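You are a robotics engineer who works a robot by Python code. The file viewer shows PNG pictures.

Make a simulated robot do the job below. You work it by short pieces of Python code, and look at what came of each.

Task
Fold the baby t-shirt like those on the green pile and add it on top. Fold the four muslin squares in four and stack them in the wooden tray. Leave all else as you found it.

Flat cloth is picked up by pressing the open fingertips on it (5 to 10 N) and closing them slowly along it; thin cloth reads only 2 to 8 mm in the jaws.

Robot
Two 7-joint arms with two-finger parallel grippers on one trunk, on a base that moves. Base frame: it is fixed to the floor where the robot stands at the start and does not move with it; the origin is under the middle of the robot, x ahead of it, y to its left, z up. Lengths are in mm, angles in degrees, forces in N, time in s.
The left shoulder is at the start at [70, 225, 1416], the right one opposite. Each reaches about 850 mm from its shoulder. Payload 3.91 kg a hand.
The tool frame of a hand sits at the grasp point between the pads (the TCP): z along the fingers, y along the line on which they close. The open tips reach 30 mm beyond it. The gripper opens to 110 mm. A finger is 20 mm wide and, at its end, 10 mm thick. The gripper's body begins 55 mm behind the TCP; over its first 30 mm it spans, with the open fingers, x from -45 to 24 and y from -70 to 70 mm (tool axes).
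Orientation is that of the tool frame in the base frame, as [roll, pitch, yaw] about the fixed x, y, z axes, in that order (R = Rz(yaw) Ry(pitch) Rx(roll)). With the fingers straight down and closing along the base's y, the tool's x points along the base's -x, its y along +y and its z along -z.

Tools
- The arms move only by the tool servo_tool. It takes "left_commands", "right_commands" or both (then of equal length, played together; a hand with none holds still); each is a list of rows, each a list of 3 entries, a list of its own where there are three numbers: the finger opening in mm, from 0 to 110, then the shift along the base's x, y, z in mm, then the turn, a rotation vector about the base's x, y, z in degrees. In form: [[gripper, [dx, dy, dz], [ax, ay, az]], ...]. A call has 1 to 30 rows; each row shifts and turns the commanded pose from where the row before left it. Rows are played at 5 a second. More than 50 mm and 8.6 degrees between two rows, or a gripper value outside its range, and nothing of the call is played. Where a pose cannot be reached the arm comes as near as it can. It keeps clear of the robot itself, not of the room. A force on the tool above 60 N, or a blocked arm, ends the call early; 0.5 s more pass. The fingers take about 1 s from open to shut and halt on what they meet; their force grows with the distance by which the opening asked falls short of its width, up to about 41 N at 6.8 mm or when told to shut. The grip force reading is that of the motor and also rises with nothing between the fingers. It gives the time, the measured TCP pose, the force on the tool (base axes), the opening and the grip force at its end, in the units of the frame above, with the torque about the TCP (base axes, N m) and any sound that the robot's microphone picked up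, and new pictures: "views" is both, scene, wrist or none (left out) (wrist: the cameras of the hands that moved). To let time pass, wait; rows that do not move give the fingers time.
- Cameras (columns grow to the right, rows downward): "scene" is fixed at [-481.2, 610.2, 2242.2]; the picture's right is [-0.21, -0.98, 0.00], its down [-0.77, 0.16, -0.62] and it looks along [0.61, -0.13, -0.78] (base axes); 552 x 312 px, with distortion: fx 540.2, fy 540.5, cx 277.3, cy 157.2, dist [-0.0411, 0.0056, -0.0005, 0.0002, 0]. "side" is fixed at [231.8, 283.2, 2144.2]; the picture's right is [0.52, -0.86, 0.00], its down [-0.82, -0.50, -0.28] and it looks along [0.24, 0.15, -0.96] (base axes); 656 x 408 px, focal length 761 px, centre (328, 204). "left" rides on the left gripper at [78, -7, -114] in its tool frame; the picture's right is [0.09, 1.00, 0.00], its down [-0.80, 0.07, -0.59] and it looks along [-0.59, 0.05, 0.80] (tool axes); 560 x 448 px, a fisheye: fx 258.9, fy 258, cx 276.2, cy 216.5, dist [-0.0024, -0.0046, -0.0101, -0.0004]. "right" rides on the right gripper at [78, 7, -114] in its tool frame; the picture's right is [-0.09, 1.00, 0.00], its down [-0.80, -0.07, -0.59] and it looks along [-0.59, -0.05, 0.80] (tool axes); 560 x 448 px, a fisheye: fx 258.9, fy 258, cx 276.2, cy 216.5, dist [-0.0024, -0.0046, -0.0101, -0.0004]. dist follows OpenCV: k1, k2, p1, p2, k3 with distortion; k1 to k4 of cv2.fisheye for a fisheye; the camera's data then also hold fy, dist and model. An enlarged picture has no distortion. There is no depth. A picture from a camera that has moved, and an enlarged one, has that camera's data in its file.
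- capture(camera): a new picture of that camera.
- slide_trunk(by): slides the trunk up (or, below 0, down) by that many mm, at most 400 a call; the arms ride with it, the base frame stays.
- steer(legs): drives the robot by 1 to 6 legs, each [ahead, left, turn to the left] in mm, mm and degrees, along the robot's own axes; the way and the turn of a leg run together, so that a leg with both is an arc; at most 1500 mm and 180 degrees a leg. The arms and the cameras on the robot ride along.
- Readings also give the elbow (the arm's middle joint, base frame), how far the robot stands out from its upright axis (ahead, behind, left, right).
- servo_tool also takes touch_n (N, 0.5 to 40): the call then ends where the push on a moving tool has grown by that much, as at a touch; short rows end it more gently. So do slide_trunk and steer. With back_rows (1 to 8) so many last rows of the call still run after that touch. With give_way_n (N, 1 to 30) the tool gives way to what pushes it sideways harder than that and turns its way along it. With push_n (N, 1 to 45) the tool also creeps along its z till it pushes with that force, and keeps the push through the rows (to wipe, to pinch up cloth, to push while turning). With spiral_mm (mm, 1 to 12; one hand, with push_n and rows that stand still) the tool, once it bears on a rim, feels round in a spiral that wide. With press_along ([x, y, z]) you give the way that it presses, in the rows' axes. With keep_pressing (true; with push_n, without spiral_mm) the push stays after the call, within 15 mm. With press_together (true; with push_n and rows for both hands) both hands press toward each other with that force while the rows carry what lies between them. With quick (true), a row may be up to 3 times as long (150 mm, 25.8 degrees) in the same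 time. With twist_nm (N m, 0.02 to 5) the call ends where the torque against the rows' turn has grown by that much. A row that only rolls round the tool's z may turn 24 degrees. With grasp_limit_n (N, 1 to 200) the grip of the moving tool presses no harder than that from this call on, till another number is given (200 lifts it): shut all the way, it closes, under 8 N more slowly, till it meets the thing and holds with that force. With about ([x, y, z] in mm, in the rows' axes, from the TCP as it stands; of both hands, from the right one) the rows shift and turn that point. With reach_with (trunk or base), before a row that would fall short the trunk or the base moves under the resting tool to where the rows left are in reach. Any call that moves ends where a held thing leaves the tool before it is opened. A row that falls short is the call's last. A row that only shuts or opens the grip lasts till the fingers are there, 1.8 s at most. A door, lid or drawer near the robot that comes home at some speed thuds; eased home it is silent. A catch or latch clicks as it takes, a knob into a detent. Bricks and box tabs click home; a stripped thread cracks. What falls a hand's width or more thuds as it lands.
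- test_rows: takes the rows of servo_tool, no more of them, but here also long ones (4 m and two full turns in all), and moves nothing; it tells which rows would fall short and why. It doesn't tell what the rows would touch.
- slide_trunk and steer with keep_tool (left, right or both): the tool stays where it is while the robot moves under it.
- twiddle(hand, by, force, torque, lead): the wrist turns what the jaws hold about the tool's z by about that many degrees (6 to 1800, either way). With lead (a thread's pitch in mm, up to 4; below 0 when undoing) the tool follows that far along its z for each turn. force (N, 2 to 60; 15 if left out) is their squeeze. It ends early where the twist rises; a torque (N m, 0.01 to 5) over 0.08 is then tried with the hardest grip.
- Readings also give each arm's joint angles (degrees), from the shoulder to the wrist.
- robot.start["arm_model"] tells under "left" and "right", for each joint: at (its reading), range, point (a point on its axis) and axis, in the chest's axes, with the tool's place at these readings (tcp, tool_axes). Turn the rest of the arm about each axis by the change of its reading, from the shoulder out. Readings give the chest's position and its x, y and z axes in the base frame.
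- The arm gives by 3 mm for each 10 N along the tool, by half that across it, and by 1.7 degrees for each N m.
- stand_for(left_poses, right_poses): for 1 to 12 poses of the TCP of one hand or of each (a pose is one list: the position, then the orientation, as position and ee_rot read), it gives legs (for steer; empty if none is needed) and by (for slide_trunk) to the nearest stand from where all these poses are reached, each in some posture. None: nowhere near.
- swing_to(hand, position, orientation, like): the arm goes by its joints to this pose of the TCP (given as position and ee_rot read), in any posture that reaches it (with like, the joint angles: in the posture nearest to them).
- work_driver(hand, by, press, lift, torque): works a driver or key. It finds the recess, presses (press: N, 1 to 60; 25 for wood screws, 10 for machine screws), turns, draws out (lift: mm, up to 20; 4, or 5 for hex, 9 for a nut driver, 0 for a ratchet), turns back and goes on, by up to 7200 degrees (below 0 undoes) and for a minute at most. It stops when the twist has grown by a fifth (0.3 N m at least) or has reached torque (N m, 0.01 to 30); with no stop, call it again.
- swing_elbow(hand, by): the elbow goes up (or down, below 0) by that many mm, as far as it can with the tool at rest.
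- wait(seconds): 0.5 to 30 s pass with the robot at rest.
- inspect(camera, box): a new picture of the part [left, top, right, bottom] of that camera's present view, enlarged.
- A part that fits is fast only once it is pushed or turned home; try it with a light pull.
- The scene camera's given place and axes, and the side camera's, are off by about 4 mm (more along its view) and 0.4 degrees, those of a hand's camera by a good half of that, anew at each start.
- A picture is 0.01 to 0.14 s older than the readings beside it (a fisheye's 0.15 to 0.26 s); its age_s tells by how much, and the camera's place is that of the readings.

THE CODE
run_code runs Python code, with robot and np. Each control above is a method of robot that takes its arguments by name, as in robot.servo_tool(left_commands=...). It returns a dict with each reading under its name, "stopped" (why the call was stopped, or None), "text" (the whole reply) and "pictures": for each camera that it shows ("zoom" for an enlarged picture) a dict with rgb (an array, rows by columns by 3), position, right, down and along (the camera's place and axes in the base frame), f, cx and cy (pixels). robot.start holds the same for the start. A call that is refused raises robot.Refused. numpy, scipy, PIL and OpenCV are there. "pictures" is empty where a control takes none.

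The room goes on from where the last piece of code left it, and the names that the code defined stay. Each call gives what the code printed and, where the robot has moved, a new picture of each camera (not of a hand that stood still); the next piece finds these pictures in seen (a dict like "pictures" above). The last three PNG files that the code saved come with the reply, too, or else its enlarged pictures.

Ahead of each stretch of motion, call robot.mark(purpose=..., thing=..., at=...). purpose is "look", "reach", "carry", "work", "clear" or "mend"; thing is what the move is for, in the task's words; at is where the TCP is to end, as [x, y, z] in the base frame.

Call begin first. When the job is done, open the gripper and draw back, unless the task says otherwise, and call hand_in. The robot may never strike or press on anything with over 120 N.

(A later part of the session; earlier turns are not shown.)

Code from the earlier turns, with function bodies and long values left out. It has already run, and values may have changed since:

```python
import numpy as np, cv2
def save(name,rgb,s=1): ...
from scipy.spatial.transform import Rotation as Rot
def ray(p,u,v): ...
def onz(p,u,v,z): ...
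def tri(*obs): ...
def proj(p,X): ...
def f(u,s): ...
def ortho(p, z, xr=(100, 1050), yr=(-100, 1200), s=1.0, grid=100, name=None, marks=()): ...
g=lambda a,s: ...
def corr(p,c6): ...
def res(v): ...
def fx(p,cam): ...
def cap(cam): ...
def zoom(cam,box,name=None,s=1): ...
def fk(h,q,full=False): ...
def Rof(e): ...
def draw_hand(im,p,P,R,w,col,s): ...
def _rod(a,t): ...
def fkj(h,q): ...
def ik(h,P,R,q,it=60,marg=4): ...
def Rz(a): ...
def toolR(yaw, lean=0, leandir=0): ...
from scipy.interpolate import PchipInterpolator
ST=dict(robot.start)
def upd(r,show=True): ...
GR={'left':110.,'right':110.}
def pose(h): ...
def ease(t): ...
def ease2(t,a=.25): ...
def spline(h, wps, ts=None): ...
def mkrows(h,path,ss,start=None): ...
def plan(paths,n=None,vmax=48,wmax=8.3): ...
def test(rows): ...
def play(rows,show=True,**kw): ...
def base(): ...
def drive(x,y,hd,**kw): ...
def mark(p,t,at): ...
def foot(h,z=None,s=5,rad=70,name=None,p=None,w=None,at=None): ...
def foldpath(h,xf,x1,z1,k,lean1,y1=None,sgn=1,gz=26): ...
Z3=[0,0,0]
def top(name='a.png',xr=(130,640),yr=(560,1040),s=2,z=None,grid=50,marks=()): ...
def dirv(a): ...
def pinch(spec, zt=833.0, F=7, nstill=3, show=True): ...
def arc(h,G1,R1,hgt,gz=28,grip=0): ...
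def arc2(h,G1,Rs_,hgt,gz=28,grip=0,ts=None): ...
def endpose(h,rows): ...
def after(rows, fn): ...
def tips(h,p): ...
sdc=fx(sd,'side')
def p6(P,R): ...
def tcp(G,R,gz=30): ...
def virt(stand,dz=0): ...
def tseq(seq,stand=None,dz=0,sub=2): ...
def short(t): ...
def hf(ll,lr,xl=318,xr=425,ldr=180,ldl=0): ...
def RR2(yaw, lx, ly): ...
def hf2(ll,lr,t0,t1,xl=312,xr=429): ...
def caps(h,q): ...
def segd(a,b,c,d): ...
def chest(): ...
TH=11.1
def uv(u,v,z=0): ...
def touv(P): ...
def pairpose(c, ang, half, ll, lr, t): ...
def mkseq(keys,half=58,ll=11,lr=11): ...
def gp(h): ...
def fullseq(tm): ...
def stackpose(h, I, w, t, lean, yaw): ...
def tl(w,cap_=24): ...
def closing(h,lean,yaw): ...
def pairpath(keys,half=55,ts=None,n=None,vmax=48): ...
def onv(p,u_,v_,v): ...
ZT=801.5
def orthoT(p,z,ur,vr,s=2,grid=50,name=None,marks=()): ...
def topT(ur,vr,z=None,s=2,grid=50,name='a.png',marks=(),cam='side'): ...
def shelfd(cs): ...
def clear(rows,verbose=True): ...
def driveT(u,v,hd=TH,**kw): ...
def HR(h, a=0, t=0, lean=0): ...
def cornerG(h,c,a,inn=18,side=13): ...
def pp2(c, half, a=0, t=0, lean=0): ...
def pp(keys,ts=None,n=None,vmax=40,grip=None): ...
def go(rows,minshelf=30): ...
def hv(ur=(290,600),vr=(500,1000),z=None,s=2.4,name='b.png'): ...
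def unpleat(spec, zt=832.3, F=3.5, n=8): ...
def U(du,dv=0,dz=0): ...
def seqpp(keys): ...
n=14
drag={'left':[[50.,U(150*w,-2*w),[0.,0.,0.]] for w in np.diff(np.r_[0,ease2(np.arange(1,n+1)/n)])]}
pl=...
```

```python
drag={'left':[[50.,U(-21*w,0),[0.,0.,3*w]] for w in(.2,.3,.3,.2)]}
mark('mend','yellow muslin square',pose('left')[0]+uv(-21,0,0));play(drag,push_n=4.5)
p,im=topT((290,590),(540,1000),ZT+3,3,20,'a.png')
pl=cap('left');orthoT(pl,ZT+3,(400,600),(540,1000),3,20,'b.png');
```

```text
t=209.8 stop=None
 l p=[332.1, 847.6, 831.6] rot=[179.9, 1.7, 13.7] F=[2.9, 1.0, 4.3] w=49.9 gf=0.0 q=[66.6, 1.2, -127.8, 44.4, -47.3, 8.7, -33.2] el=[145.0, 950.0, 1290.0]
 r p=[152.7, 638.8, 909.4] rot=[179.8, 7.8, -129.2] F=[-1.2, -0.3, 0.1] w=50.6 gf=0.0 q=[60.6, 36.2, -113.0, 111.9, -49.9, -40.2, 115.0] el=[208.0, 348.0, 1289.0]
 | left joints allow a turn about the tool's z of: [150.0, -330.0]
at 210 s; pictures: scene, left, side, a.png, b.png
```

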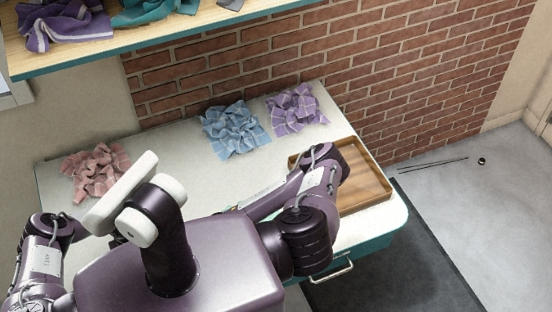

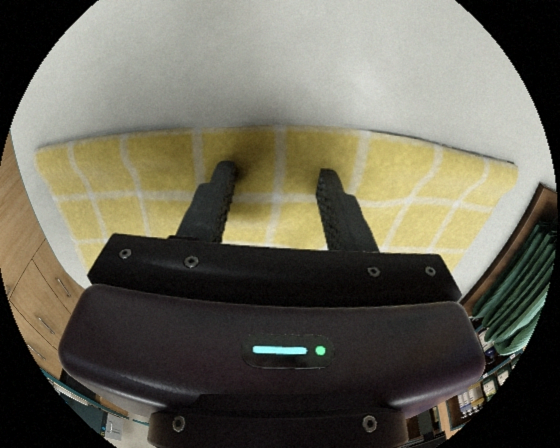

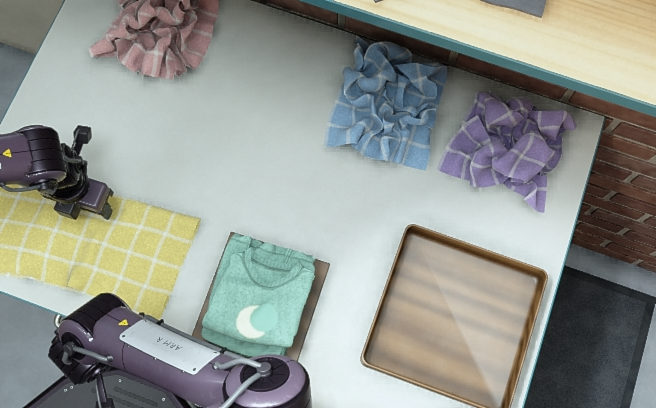

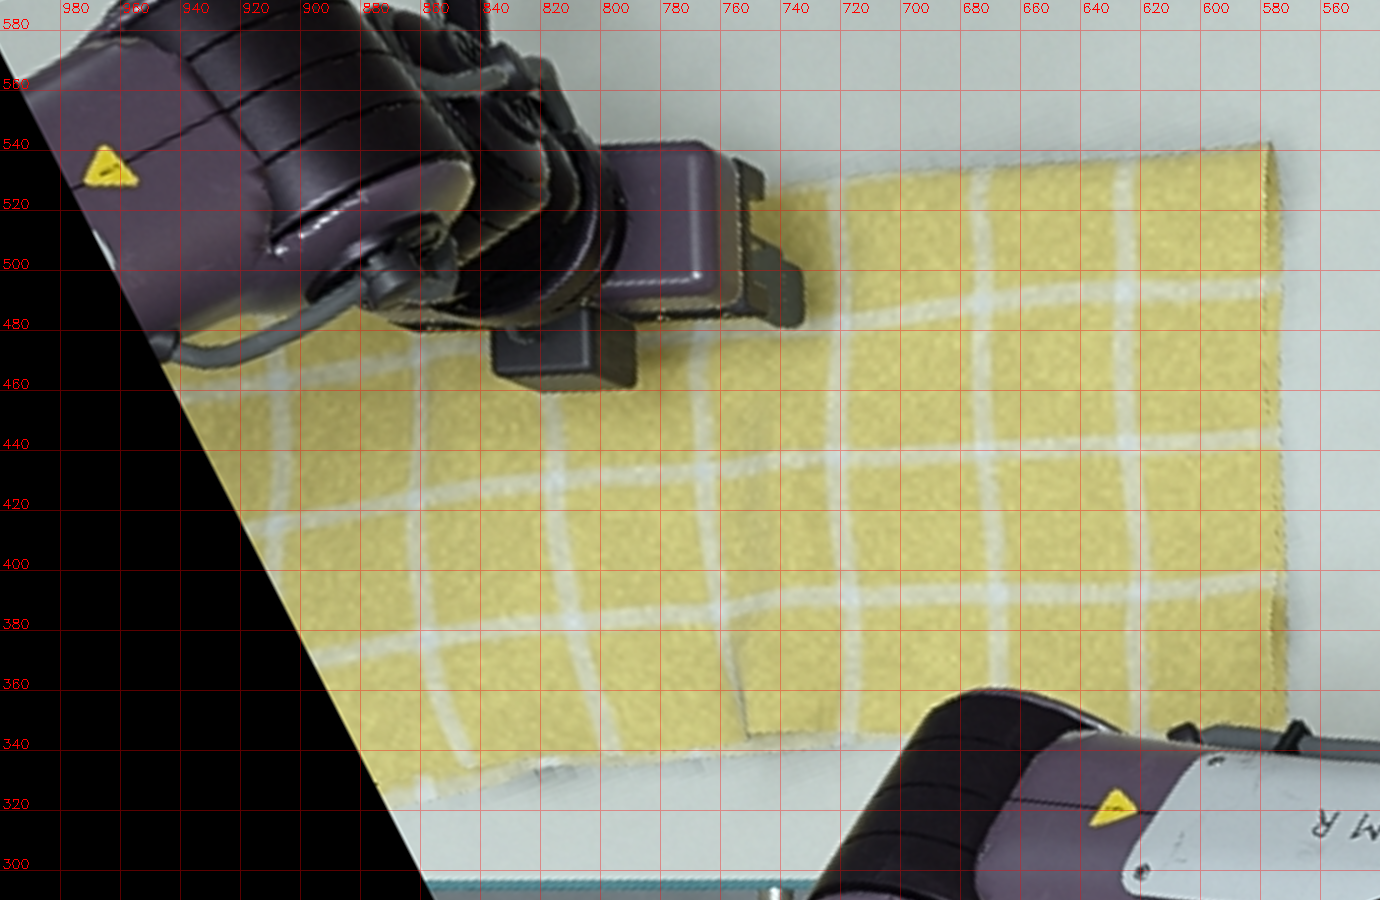

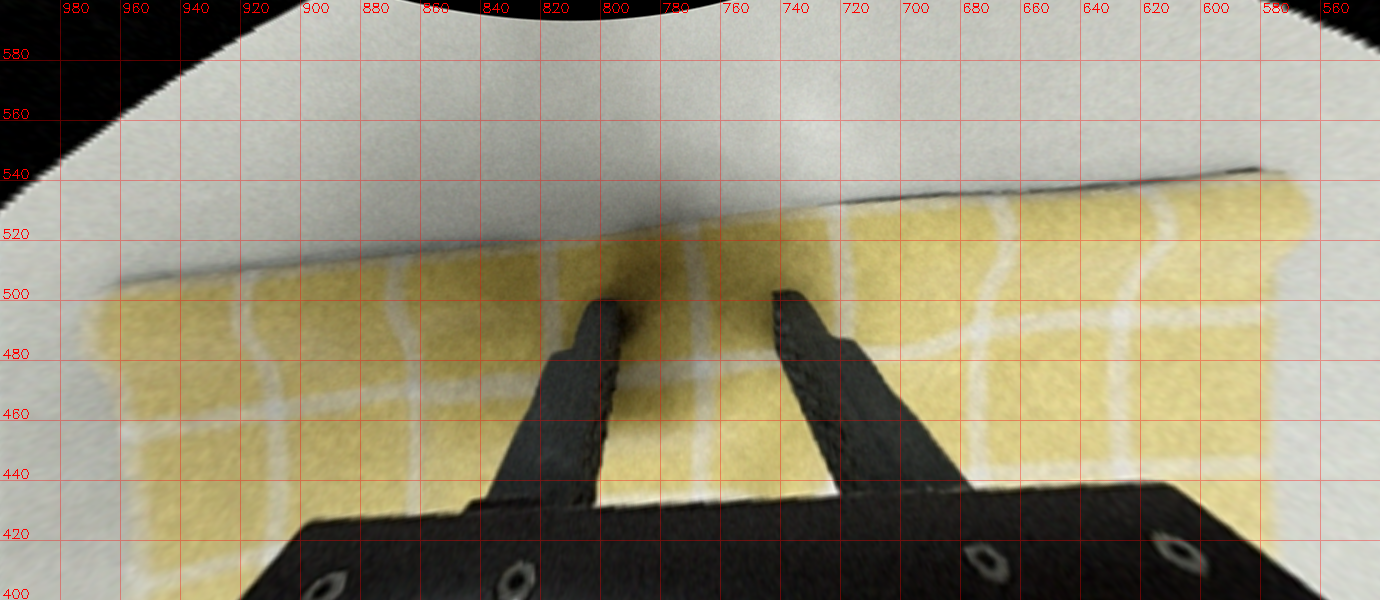

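```python
def appr(L):
    Rl=HR('left',-86,0,L);Rr_=HR('right',-86,0,L)
    return plan({'left':spline('left',[(tcp(uv(494,767,813),Rl),HR('left',-87,0,(L+2)/2),50),(tcp(uv(505,768,812),Rl),Rl,50)]),'right':spline('right',[(tcp(uv(325,700,870),HR('right',-72,0,L)),HR('right',-72,0,L),50),(tcp(uv(360,761,825),Rr_),Rr_,50)])},vmax=35)
for L in(4,6,8,10):
    rows=appr(L);print(L,end=' ');clear(rows);test(rows)
```

```text
4 arms (7, 8, 'j5', 'j5') shelf 273 lowest link 975 ik err 0.002
8 rows: every row is in reach
6 arms (14, 8, 'fore', 'j5') shelf 271 lowest link 975 ik err 0.002
8 rows: every row is in reach
8 arms (16, 8, 'fore', 'j5') shelf 270 lowest link 975 ik err 0.001
8 rows: every row is in reach
10 arms (9, 8, 'fore', 'j5') shelf 270 lowest link 975 ik err 0.001
8 rows: every row is in reach
at 210 s; pictures: scene, side
```

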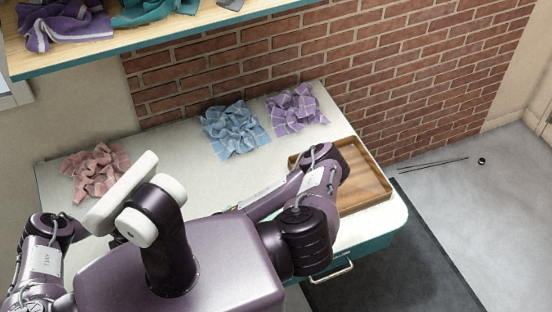

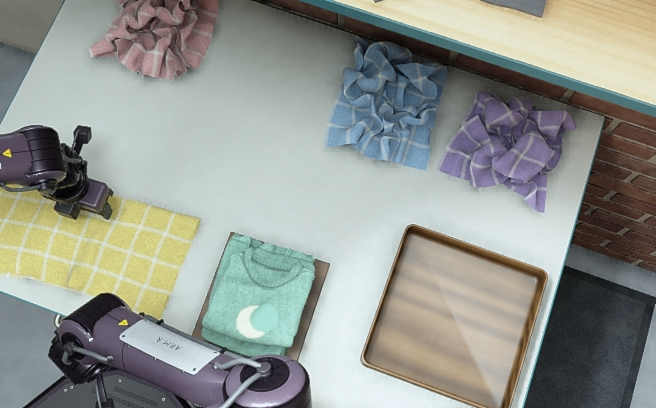

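```python
def appr(L1,L2):
    Rl=HR('left',-86,0,L1);Rr_=HR('right',-86,0,L2)
    return plan({'left':spline('left',[(tcp(uv(494,767,813),Rl),HR('left',-87,0,(L1+2)/2),50),(tcp(uv(505,768,812),Rl),Rl,50)]),'right':spline('right',[(tcp(uv(325,700,870),HR('right',-72,0,L2)),HR('right',-72,0,L2),50),(tcp(uv(360,761,825),Rr_),Rr_,50)])},vmax=35)
rows=appr(4,9)
mark('reach','yellow muslin square',tcp(uv(360,761,825),HR('right',-86,0,9)))
go(rows)
def foot2(name='a.png',z=None,rad=70,s=5,at=None):
    ims=[]
    for h in('left','right'):
        P,R=pose(h);zz=z or ZT+1.5
        P2=P+np.array([0,0,zz-gp(h)[2]]) if at is None else tcp(uv(at[h][0],at[h][1],zz),R)
        p=cap(h);c=touv(P2+R[:,2]*30);w=ST[h+'_grip_width']
        ur=(round(c[0]-rad),round(c[0]+rad));vr=(round(c[1]-rad),round(c[1]+rad))
        im=orthoT(p,zz,ur,vr,s,20)
        for sy in(-1,1):
            pts=np.array([touv(P2+R@np.array([x,sy*y,30])) for x,y in[(-10,w/2),(10,w/2),(10,w/2+10),(-10,w/2+10)]])
            cv2.polylines(im,[np.stack([(vr[1]-pts[:,1])*s,(ur[1]-pts[:,0])*s],-1).astype(np.int32)],True,(0,0,255),2)
        cv2.drawMarker(im,(int((vr[1]-c[1])*s),int((ur[1]-c[0])*s)),(0,0,255),cv2.MARKER_CROSS,20,2)
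        ims.append(im);print(h,c)
    save(name,np.hstack(ims))
foot2()
orthoT(cap('right'),ZT+2,(290,470),(540,1000),3,20,'b.png');
```

```text
arms (26, 8, 'j5', 'j5') shelf 273 lowest link 975 ik err 0.001
8 rows: every row is in reach
t=212.6 stop=None
 l p=[348.5, 853.4, 842.0] rot=[179.9, 4.1, 15.1] F=[-0.2, 0.1, 0.7] w=49.9 gf=0.1 q=[65.3, -2.1, -125.3, 34.4, -52.1, 13.9, -38.1] el=[145.0, 932.0, 1285.0]
 r p=[202.2, 815.7, 854.7] rot=[179.9, 9.2, -164.5] F=[-0.9, -0.8, 0.3] w=50.6 gf=0.1 q=[49.1, 0.6, -98.9, 67.3, -56.9, -41.6, 143.3] el=[182.0, 525.0, 1221.0]
 | left joints allow a turn about the tool's z of: [150.0, -330.0] / right joints allow a turn about the tool's z of: [150.0, -150.0]
left [504.1 770.1 803. ]
right [360.2 761.9 803. ]
at 213 s; pictures: scene, right, left, side, a.png, b.png
```

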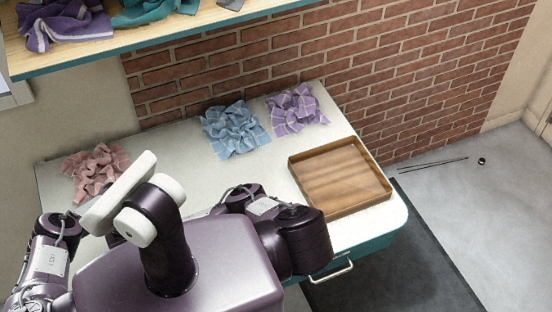

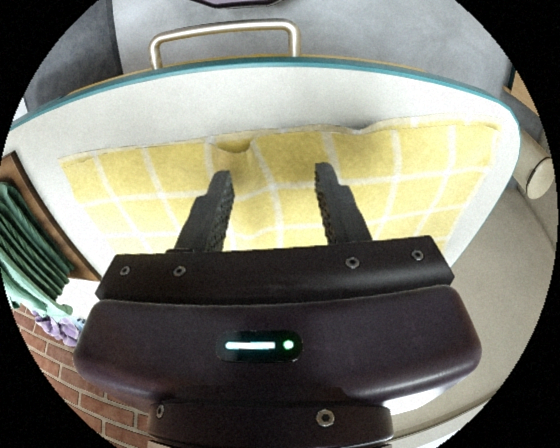

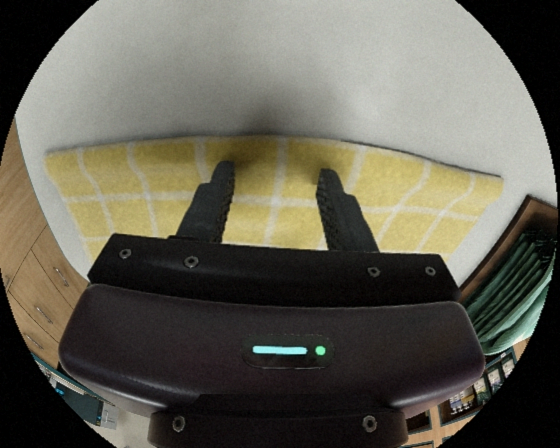

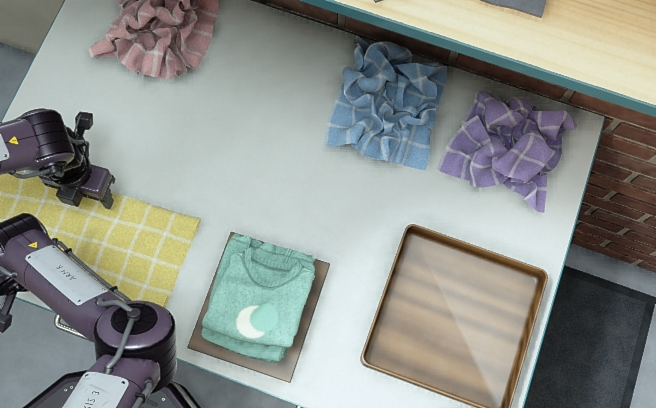

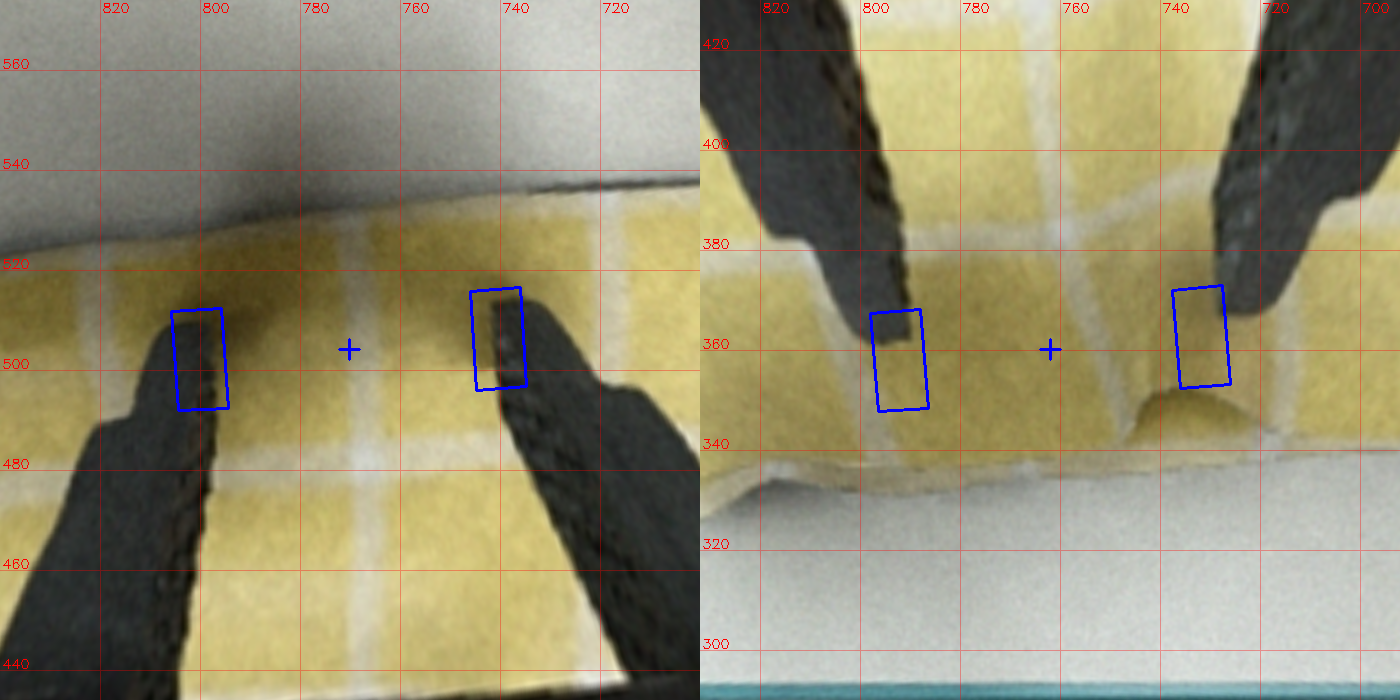

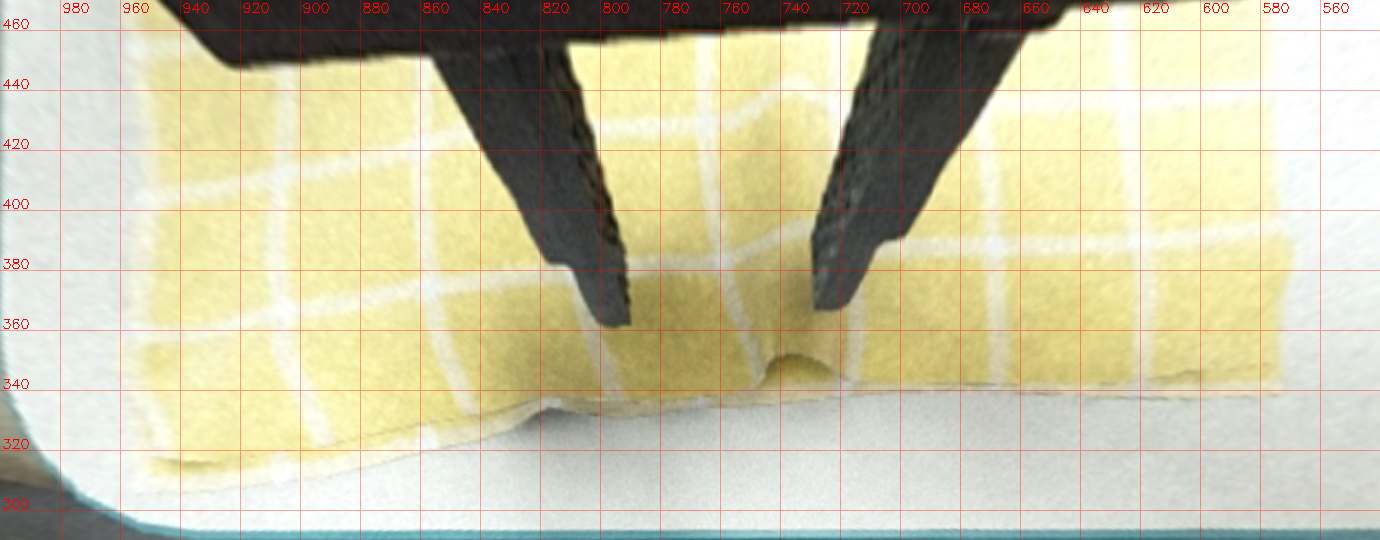

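```python
def down(spec,ks=(.45,.35,.2)):
    # spec: hand -> (u,v,ztip,opening[,R])
    rows={}
    for h,s in spec.items():
        P,R=pose(h);R1=s[4] if len(s)>4 else R
        d=tcp(uv(*s[:3]),R1)-P;rv=np.degrees(Rot.from_matrix(R1@R.T).as_rotvec())
        rows[h]=[[float(s[3]),[float(a) for a in d*k],[float(a) for a in rv*k]] for k in ks]
    return rows
def closeon(hs=('left','right'),F=8,nstill=4,slow=3,step=4.5,show=True):
    w=max(GR[h] for h in hs);seq=[1.]*nstill;x=w
    for i in range(slow): x-=3.2;seq+=[x/w]*(2 if i<slow-1 else 1)
    while x>0: x=max(0,x-step);seq.append(x/w)
    seq+=[0,0]
    rows={}
    for h in hs:
        rr=[];last=GR[h]
        for s in seq:
            q=GR[h]*s
            if abs(q-last)<3.05 and q>0: q=last
            rr.append([float(q),Z3,Z3]);last=q
        rows[h]=rr
    assert len(seq)<=30,len(seq)
    return play(rows,push_n=F,show=show)
mark('reach','yellow muslin square',tcp(uv(361,760,804),pose('right')[1]))
play(down({'left':(507,768,803,68),'right':(361,760,804,74)},ks=(.3,.3,.25,.15)),show=False)
mark('work','yellow muslin square',pose('right')[0])
closeon()
pl,pr=cap('left'),cap('right')
save('a.png',np.hstack([pl['rgb'],pr['rgb']]),1.4)
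```

```text
t=230.7 stop=None
 l p=[353.6, 849.6, 831.9] rot=[180.0, 4.2, 15.1] F=[0.6, -0.2, 7.0] w=4.8 gf=10.0 q=[61.3, -8.2, -129.0, 21.9, -51.8, 19.7, -40.4] el=[137.0, 899.0, 1268.0]
 r p=[204.3, 814.0, 832.9] rot=[179.8, 9.3, -164.8] F=[-0.9, -1.2, 9.9] w=4.5 gf=4.7 q=[47.8, -0.7, -100.8, 62.4, -52.4, -39.6, 140.0] el=[175.0, 531.0, 1217.0]
 | left joints allow a turn about the tool's z of: [150.0, -220.0] / right joints allow a turn about the tool's z of: [150.0, -140.0]
at 231 s; pictures: scene, right, left, side, a.png
```

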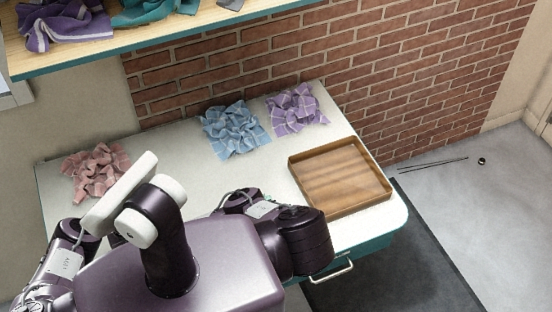

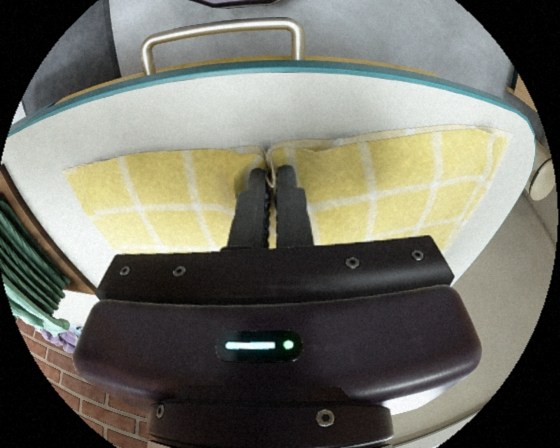

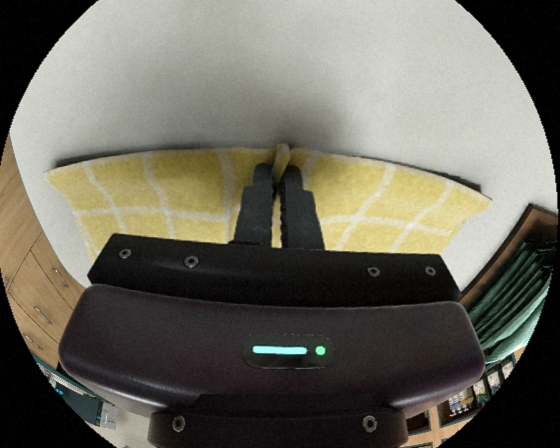

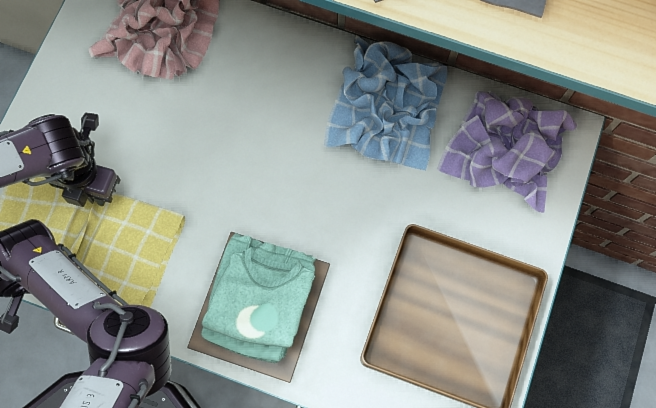

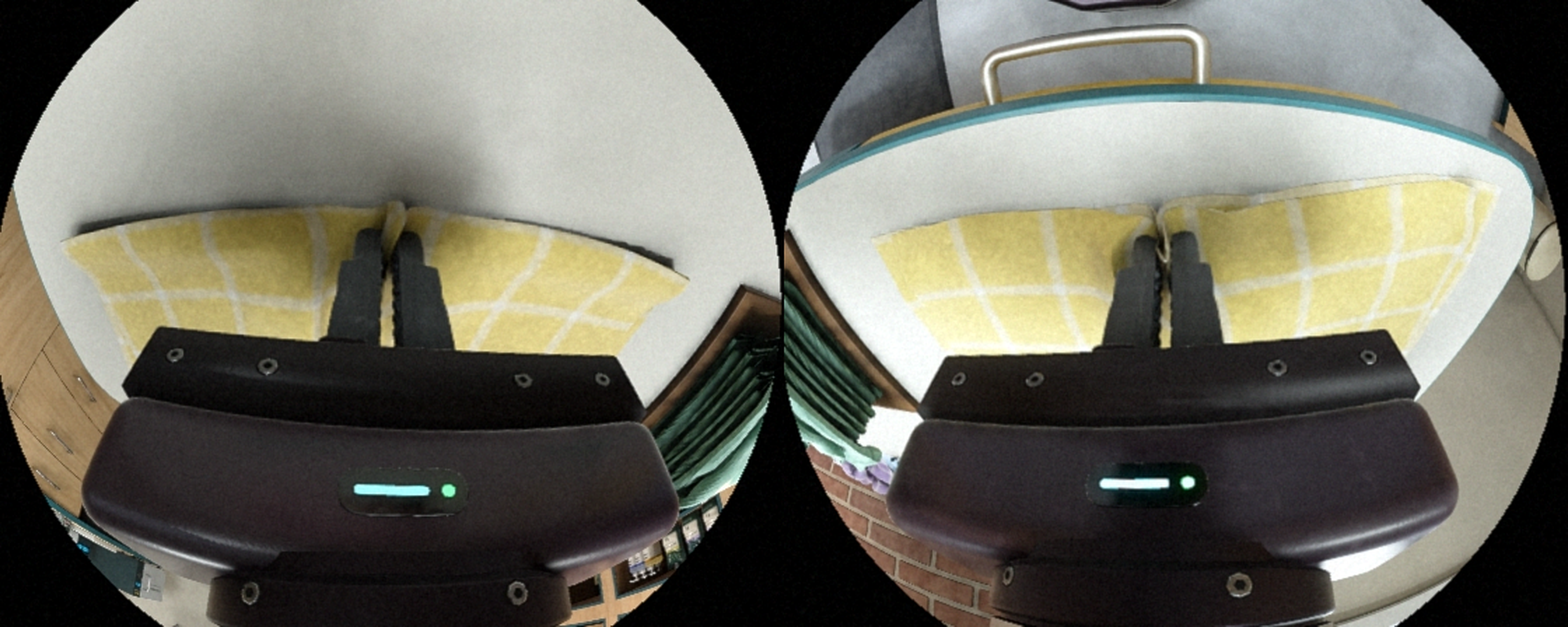

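```python
def pairstate():
    Gl,Gr=gp('left'),gp('right');c=(Gl+Gr)/2;d=touv(Gl)-touv(Gr)
    return touv(c),np.degrees(np.arctan2(-d[0],d[1])),np.linalg.norm(Gl-Gr)/2,d[2]
def rig(keys,vmax=40,n=None,ts=None,grip=None,wmax=8.3):
    # keys: (centre uvz, heading a of the jaws' line, added tilt (tips forward), added half spacing)
    c0,a0,hf,_=pairstate();C0=(gp('left')+gp('right'))/2;P0={h:pose(h) for h in('left','right')};G0={h:gp(h) for h in P0}
    K=[np.r_[C0,0,0,0]]+[np.r_[uv(*k[0]),k[1]-a0,k[2] if len(k)>2 else 0,k[3] if len(k)>3 else 0] for k in keys];K=np.array(K)
    if ts is None:
        d=[max(np.linalg.norm(K[i+1,:3]-K[i,:3])+hf*np.radians(abs(K[i+1,3]-K[i,3]))*.6,5*abs(K[i+1,3]-K[i,3]),4*abs(K[i+1,4]-K[i,4]),1e-3) for i in range(len(keys))];ts=np.cumsum(d)/sum(d)
    fk=PchipInterpolator(np.r_[0,ts],K);ax=dirv(TH+a0-90);ax=np.array([ax[0],ax[1],0.])
    def mk(h):
        def path(s):
            k=fk(min(max(s,0),1));Rq=Rz(k[3])@Rot.from_rotvec(ax*np.radians(k[4])).as_matrix()
            off=(G0[h]-C0)*(1+k[5]/hf);R=Rq@P0[h][1]
            return k[:3]+Rq@off-R[:,2]*30,R,(GR[h] if grip is None else grip)
        return path
    return plan({h:mk(h) for h in P0},n=n,vmax=vmax,wmax=wmax)
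print(pairstate(),dirv(0))
c0,a0,hf,_=pairstate()
rows=rig([((434,764,880),a0),((425,760,985),a0+12),((370,720,1070),-35),((315,689,1090),0)],vmax=36)
c=clear(rows);test(rows)
```

```text
(array([435.2, 762.7, 802.6]), np.float64(-87.80942613596177), np.float64(73.22663277306307), np.float64(-1.2999999999999545)) [1. 0. 0.]
arms (31, 6, 'j5', 'j5') shelf 141 lowest link 974 ik err 0.002
22 rows: every row is in reach
at 231 s; pictures: scene, side
```

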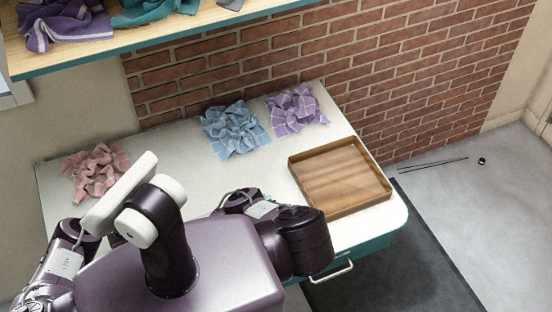

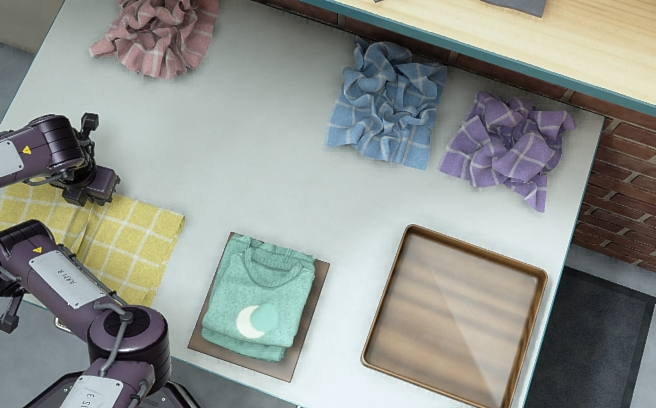

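```python
mark('carry','yellow muslin square',endpose('right',rows['right'])[0])
play(rows)
pl,pr=cap('left'),cap('right')
save('a.png',np.hstack([pl['rgb'],pr['rgb']]),1.4)
print(pairstate())
```

```text
t=235.6 stop=None
 l p=[159.1, 811.8, 1117.4] rot=[179.9, 4.4, 102.9] F=[1.2, -1.2, 1.3] w=3.8 gf=5.2 q=[99.0, 33.3, -107.9, 129.1, -70.9, -2.9, 95.9] el=[103.0, 1103.0, 1456.0]
 r p=[191.7, 660.2, 1117.0] rot=[179.9, 9.4, -77.2] F=[-1.1, 2.5, 0.1] w=2.9 gf=41.1 q=[96.2, 39.0, -106.0, 129.8, -68.2, -3.8, 87.3] el=[238.0, 342.0, 1442.0]
 | left joints allow a turn about the tool's z of: [280.0, -80.0] / right joints allow a turn about the tool's z of: [80.0, -270.0]
(array([ 313.8,  689.8, 1087.4]), np.float64(0.9683962738386933), np.float64(73.93309193223308), np.float64(0.09999999999990905))
at 236 s; pictures: scene, right, left, side, a.png
```

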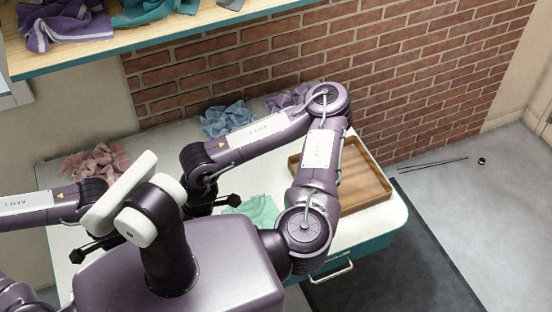

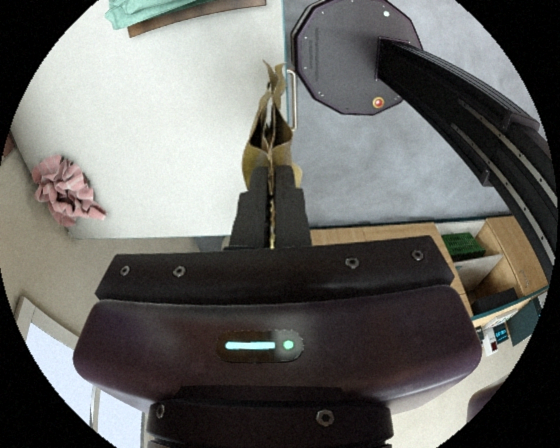

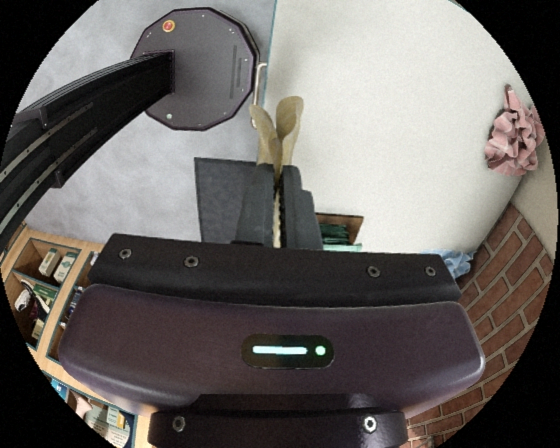

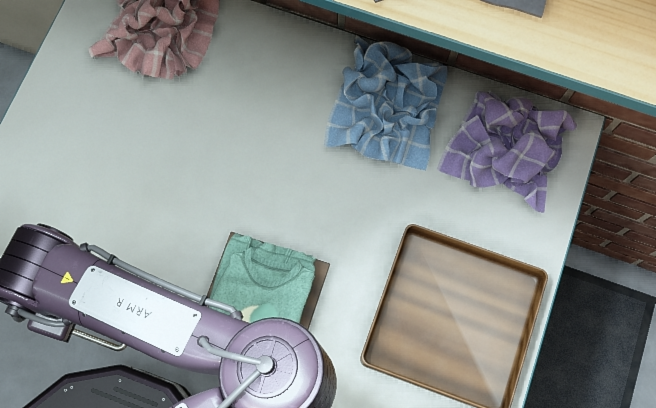

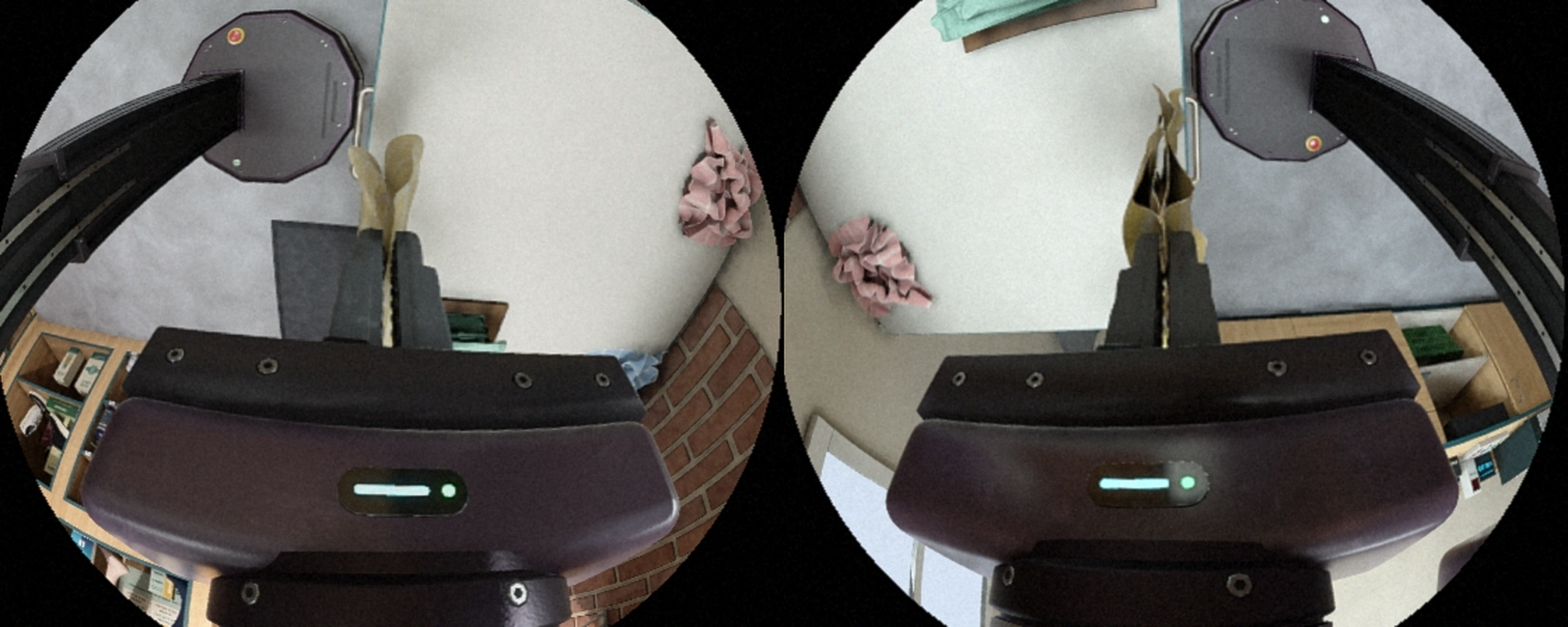

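```python
p,im=topT((370,690),(-70,250),843,3,20,'a.png')
orthoT(p,809,(370,690),(-70,250),3,20,'b.png')
print(touv(sdc['position']))
```

```text
[ 284.5  232.  2144.2]
at 236 s; pictures: a.png, b.png
```

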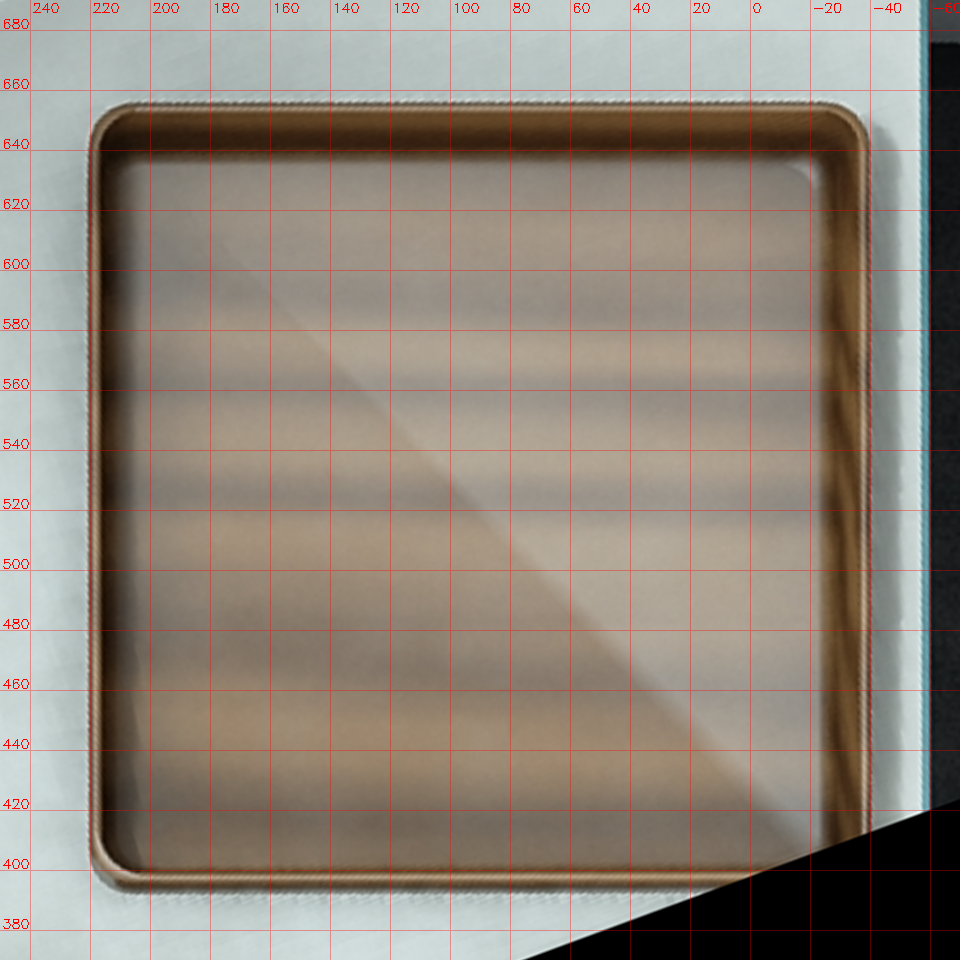

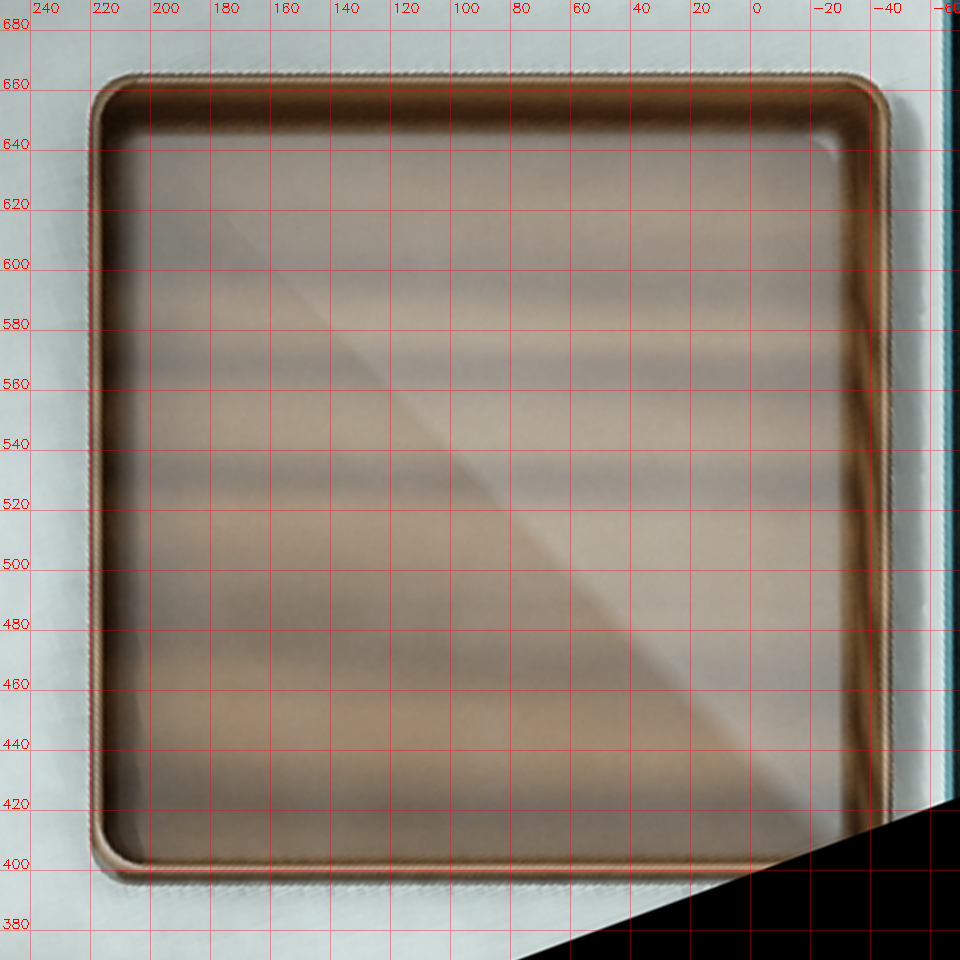

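```python
mark('carry','yellow muslin square',uv(371,10,1117))
driveT(42,90)
print(pairstate())
pl,pr=cap('left'),cap('right')
save('a.png',np.hstack([pl['rgb'],pr['rgb']]),1.4)
```

```text
t=240.1 stop=None
 l p=[323.1, 248.8, 1119.6] rot=[179.8, 4.4, 103.8] F=[1.6, -0.2, 2.1] w=3.8 gf=5.5 q=[98.6, 29.6, -107.4, 125.9, -71.3, -1.9, 96.6] el=[278.0, 524.0, 1456.0]
 r p=[357.8, 98.1, 1119.5] rot=[-179.7, 9.2, -75.9] F=[-0.7, -0.2, -0.8] w=2.9 gf=41.2 q=[96.0, 42.4, -106.9, 129.5, -67.3, -3.5, 83.3] el=[406.0, -236.0, 1439.9]
[ 23.9 103.4  12. ]
(array([ 367.5,  105.9, 1089.8]), np.float64(1.8263158428976973), np.float64(73.77260960438002), np.float64(-0.20000000000004547))
at 240 s; pictures: scene, right, left, side, a.png
```

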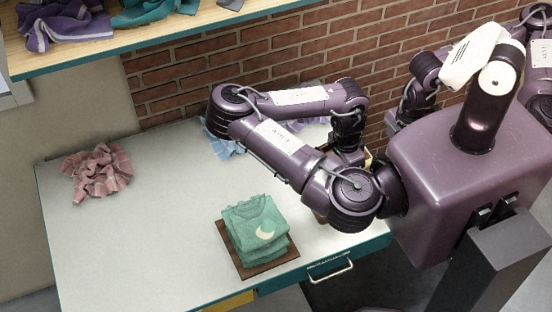

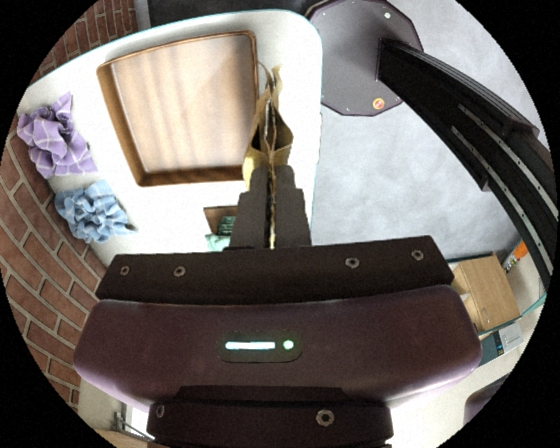

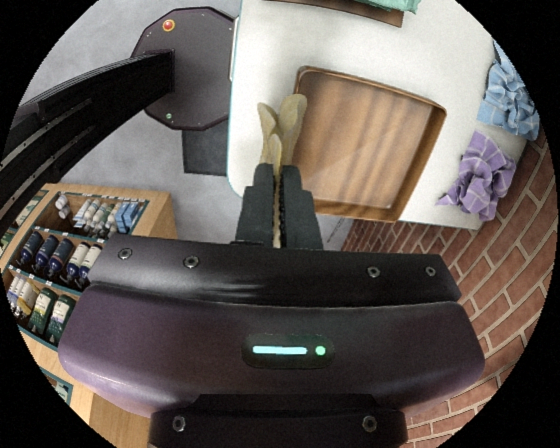

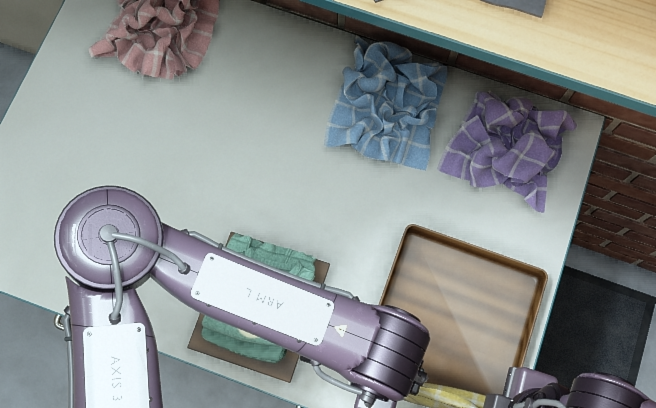

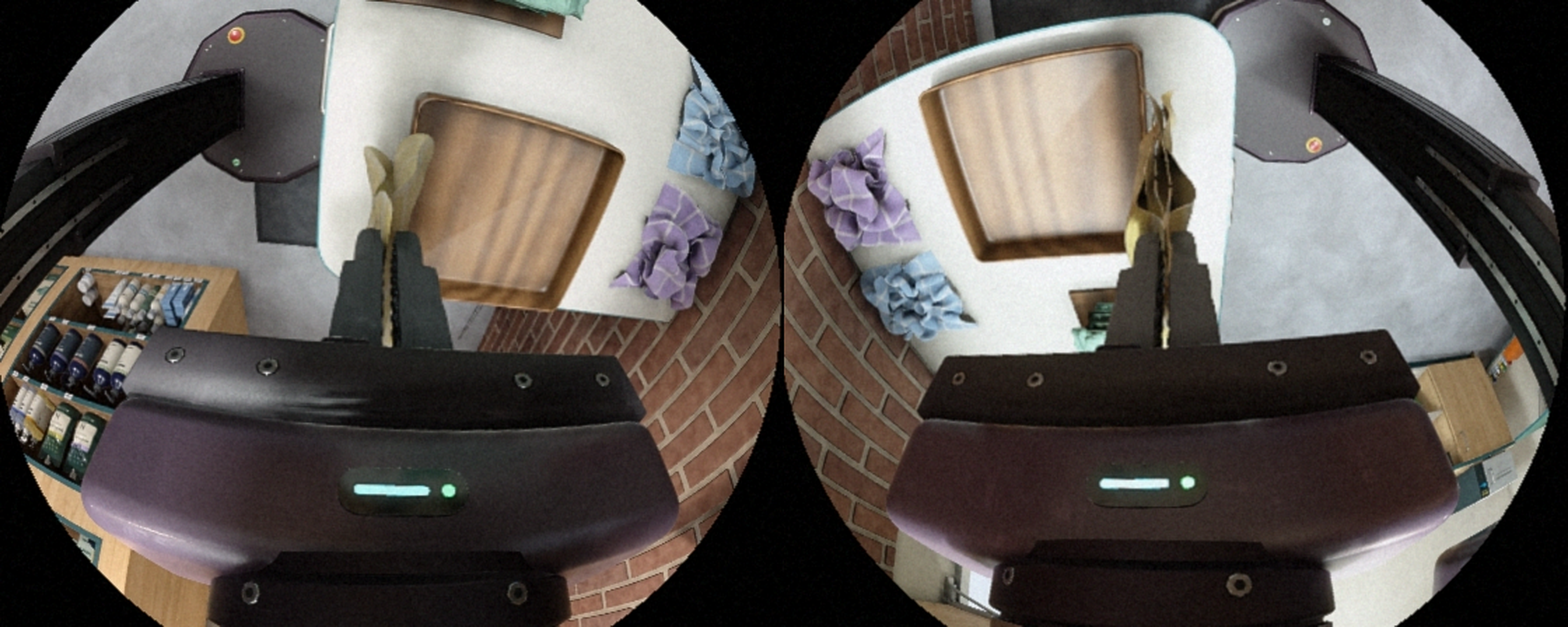

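```python
save('a.png',np.hstack([orthoT(pl,843,(340,690),(-70,250),2.4,20),orthoT(pr,843,(340,690),(-70,250),2.4,20)]))
save('b.png',np.hstack([orthoT(pl,806,(340,690),(-70,250),2.4,20),orthoT(pr,806,(340,690),(-70,250),2.4,20)]))
print(touv(pl['position']),touv(pr['position']))
```

```text
[ 353.6  268.  1226.6] [ 367.2  -66.2 1220.1]
at 240 s; pictures: a.png, b.png
```

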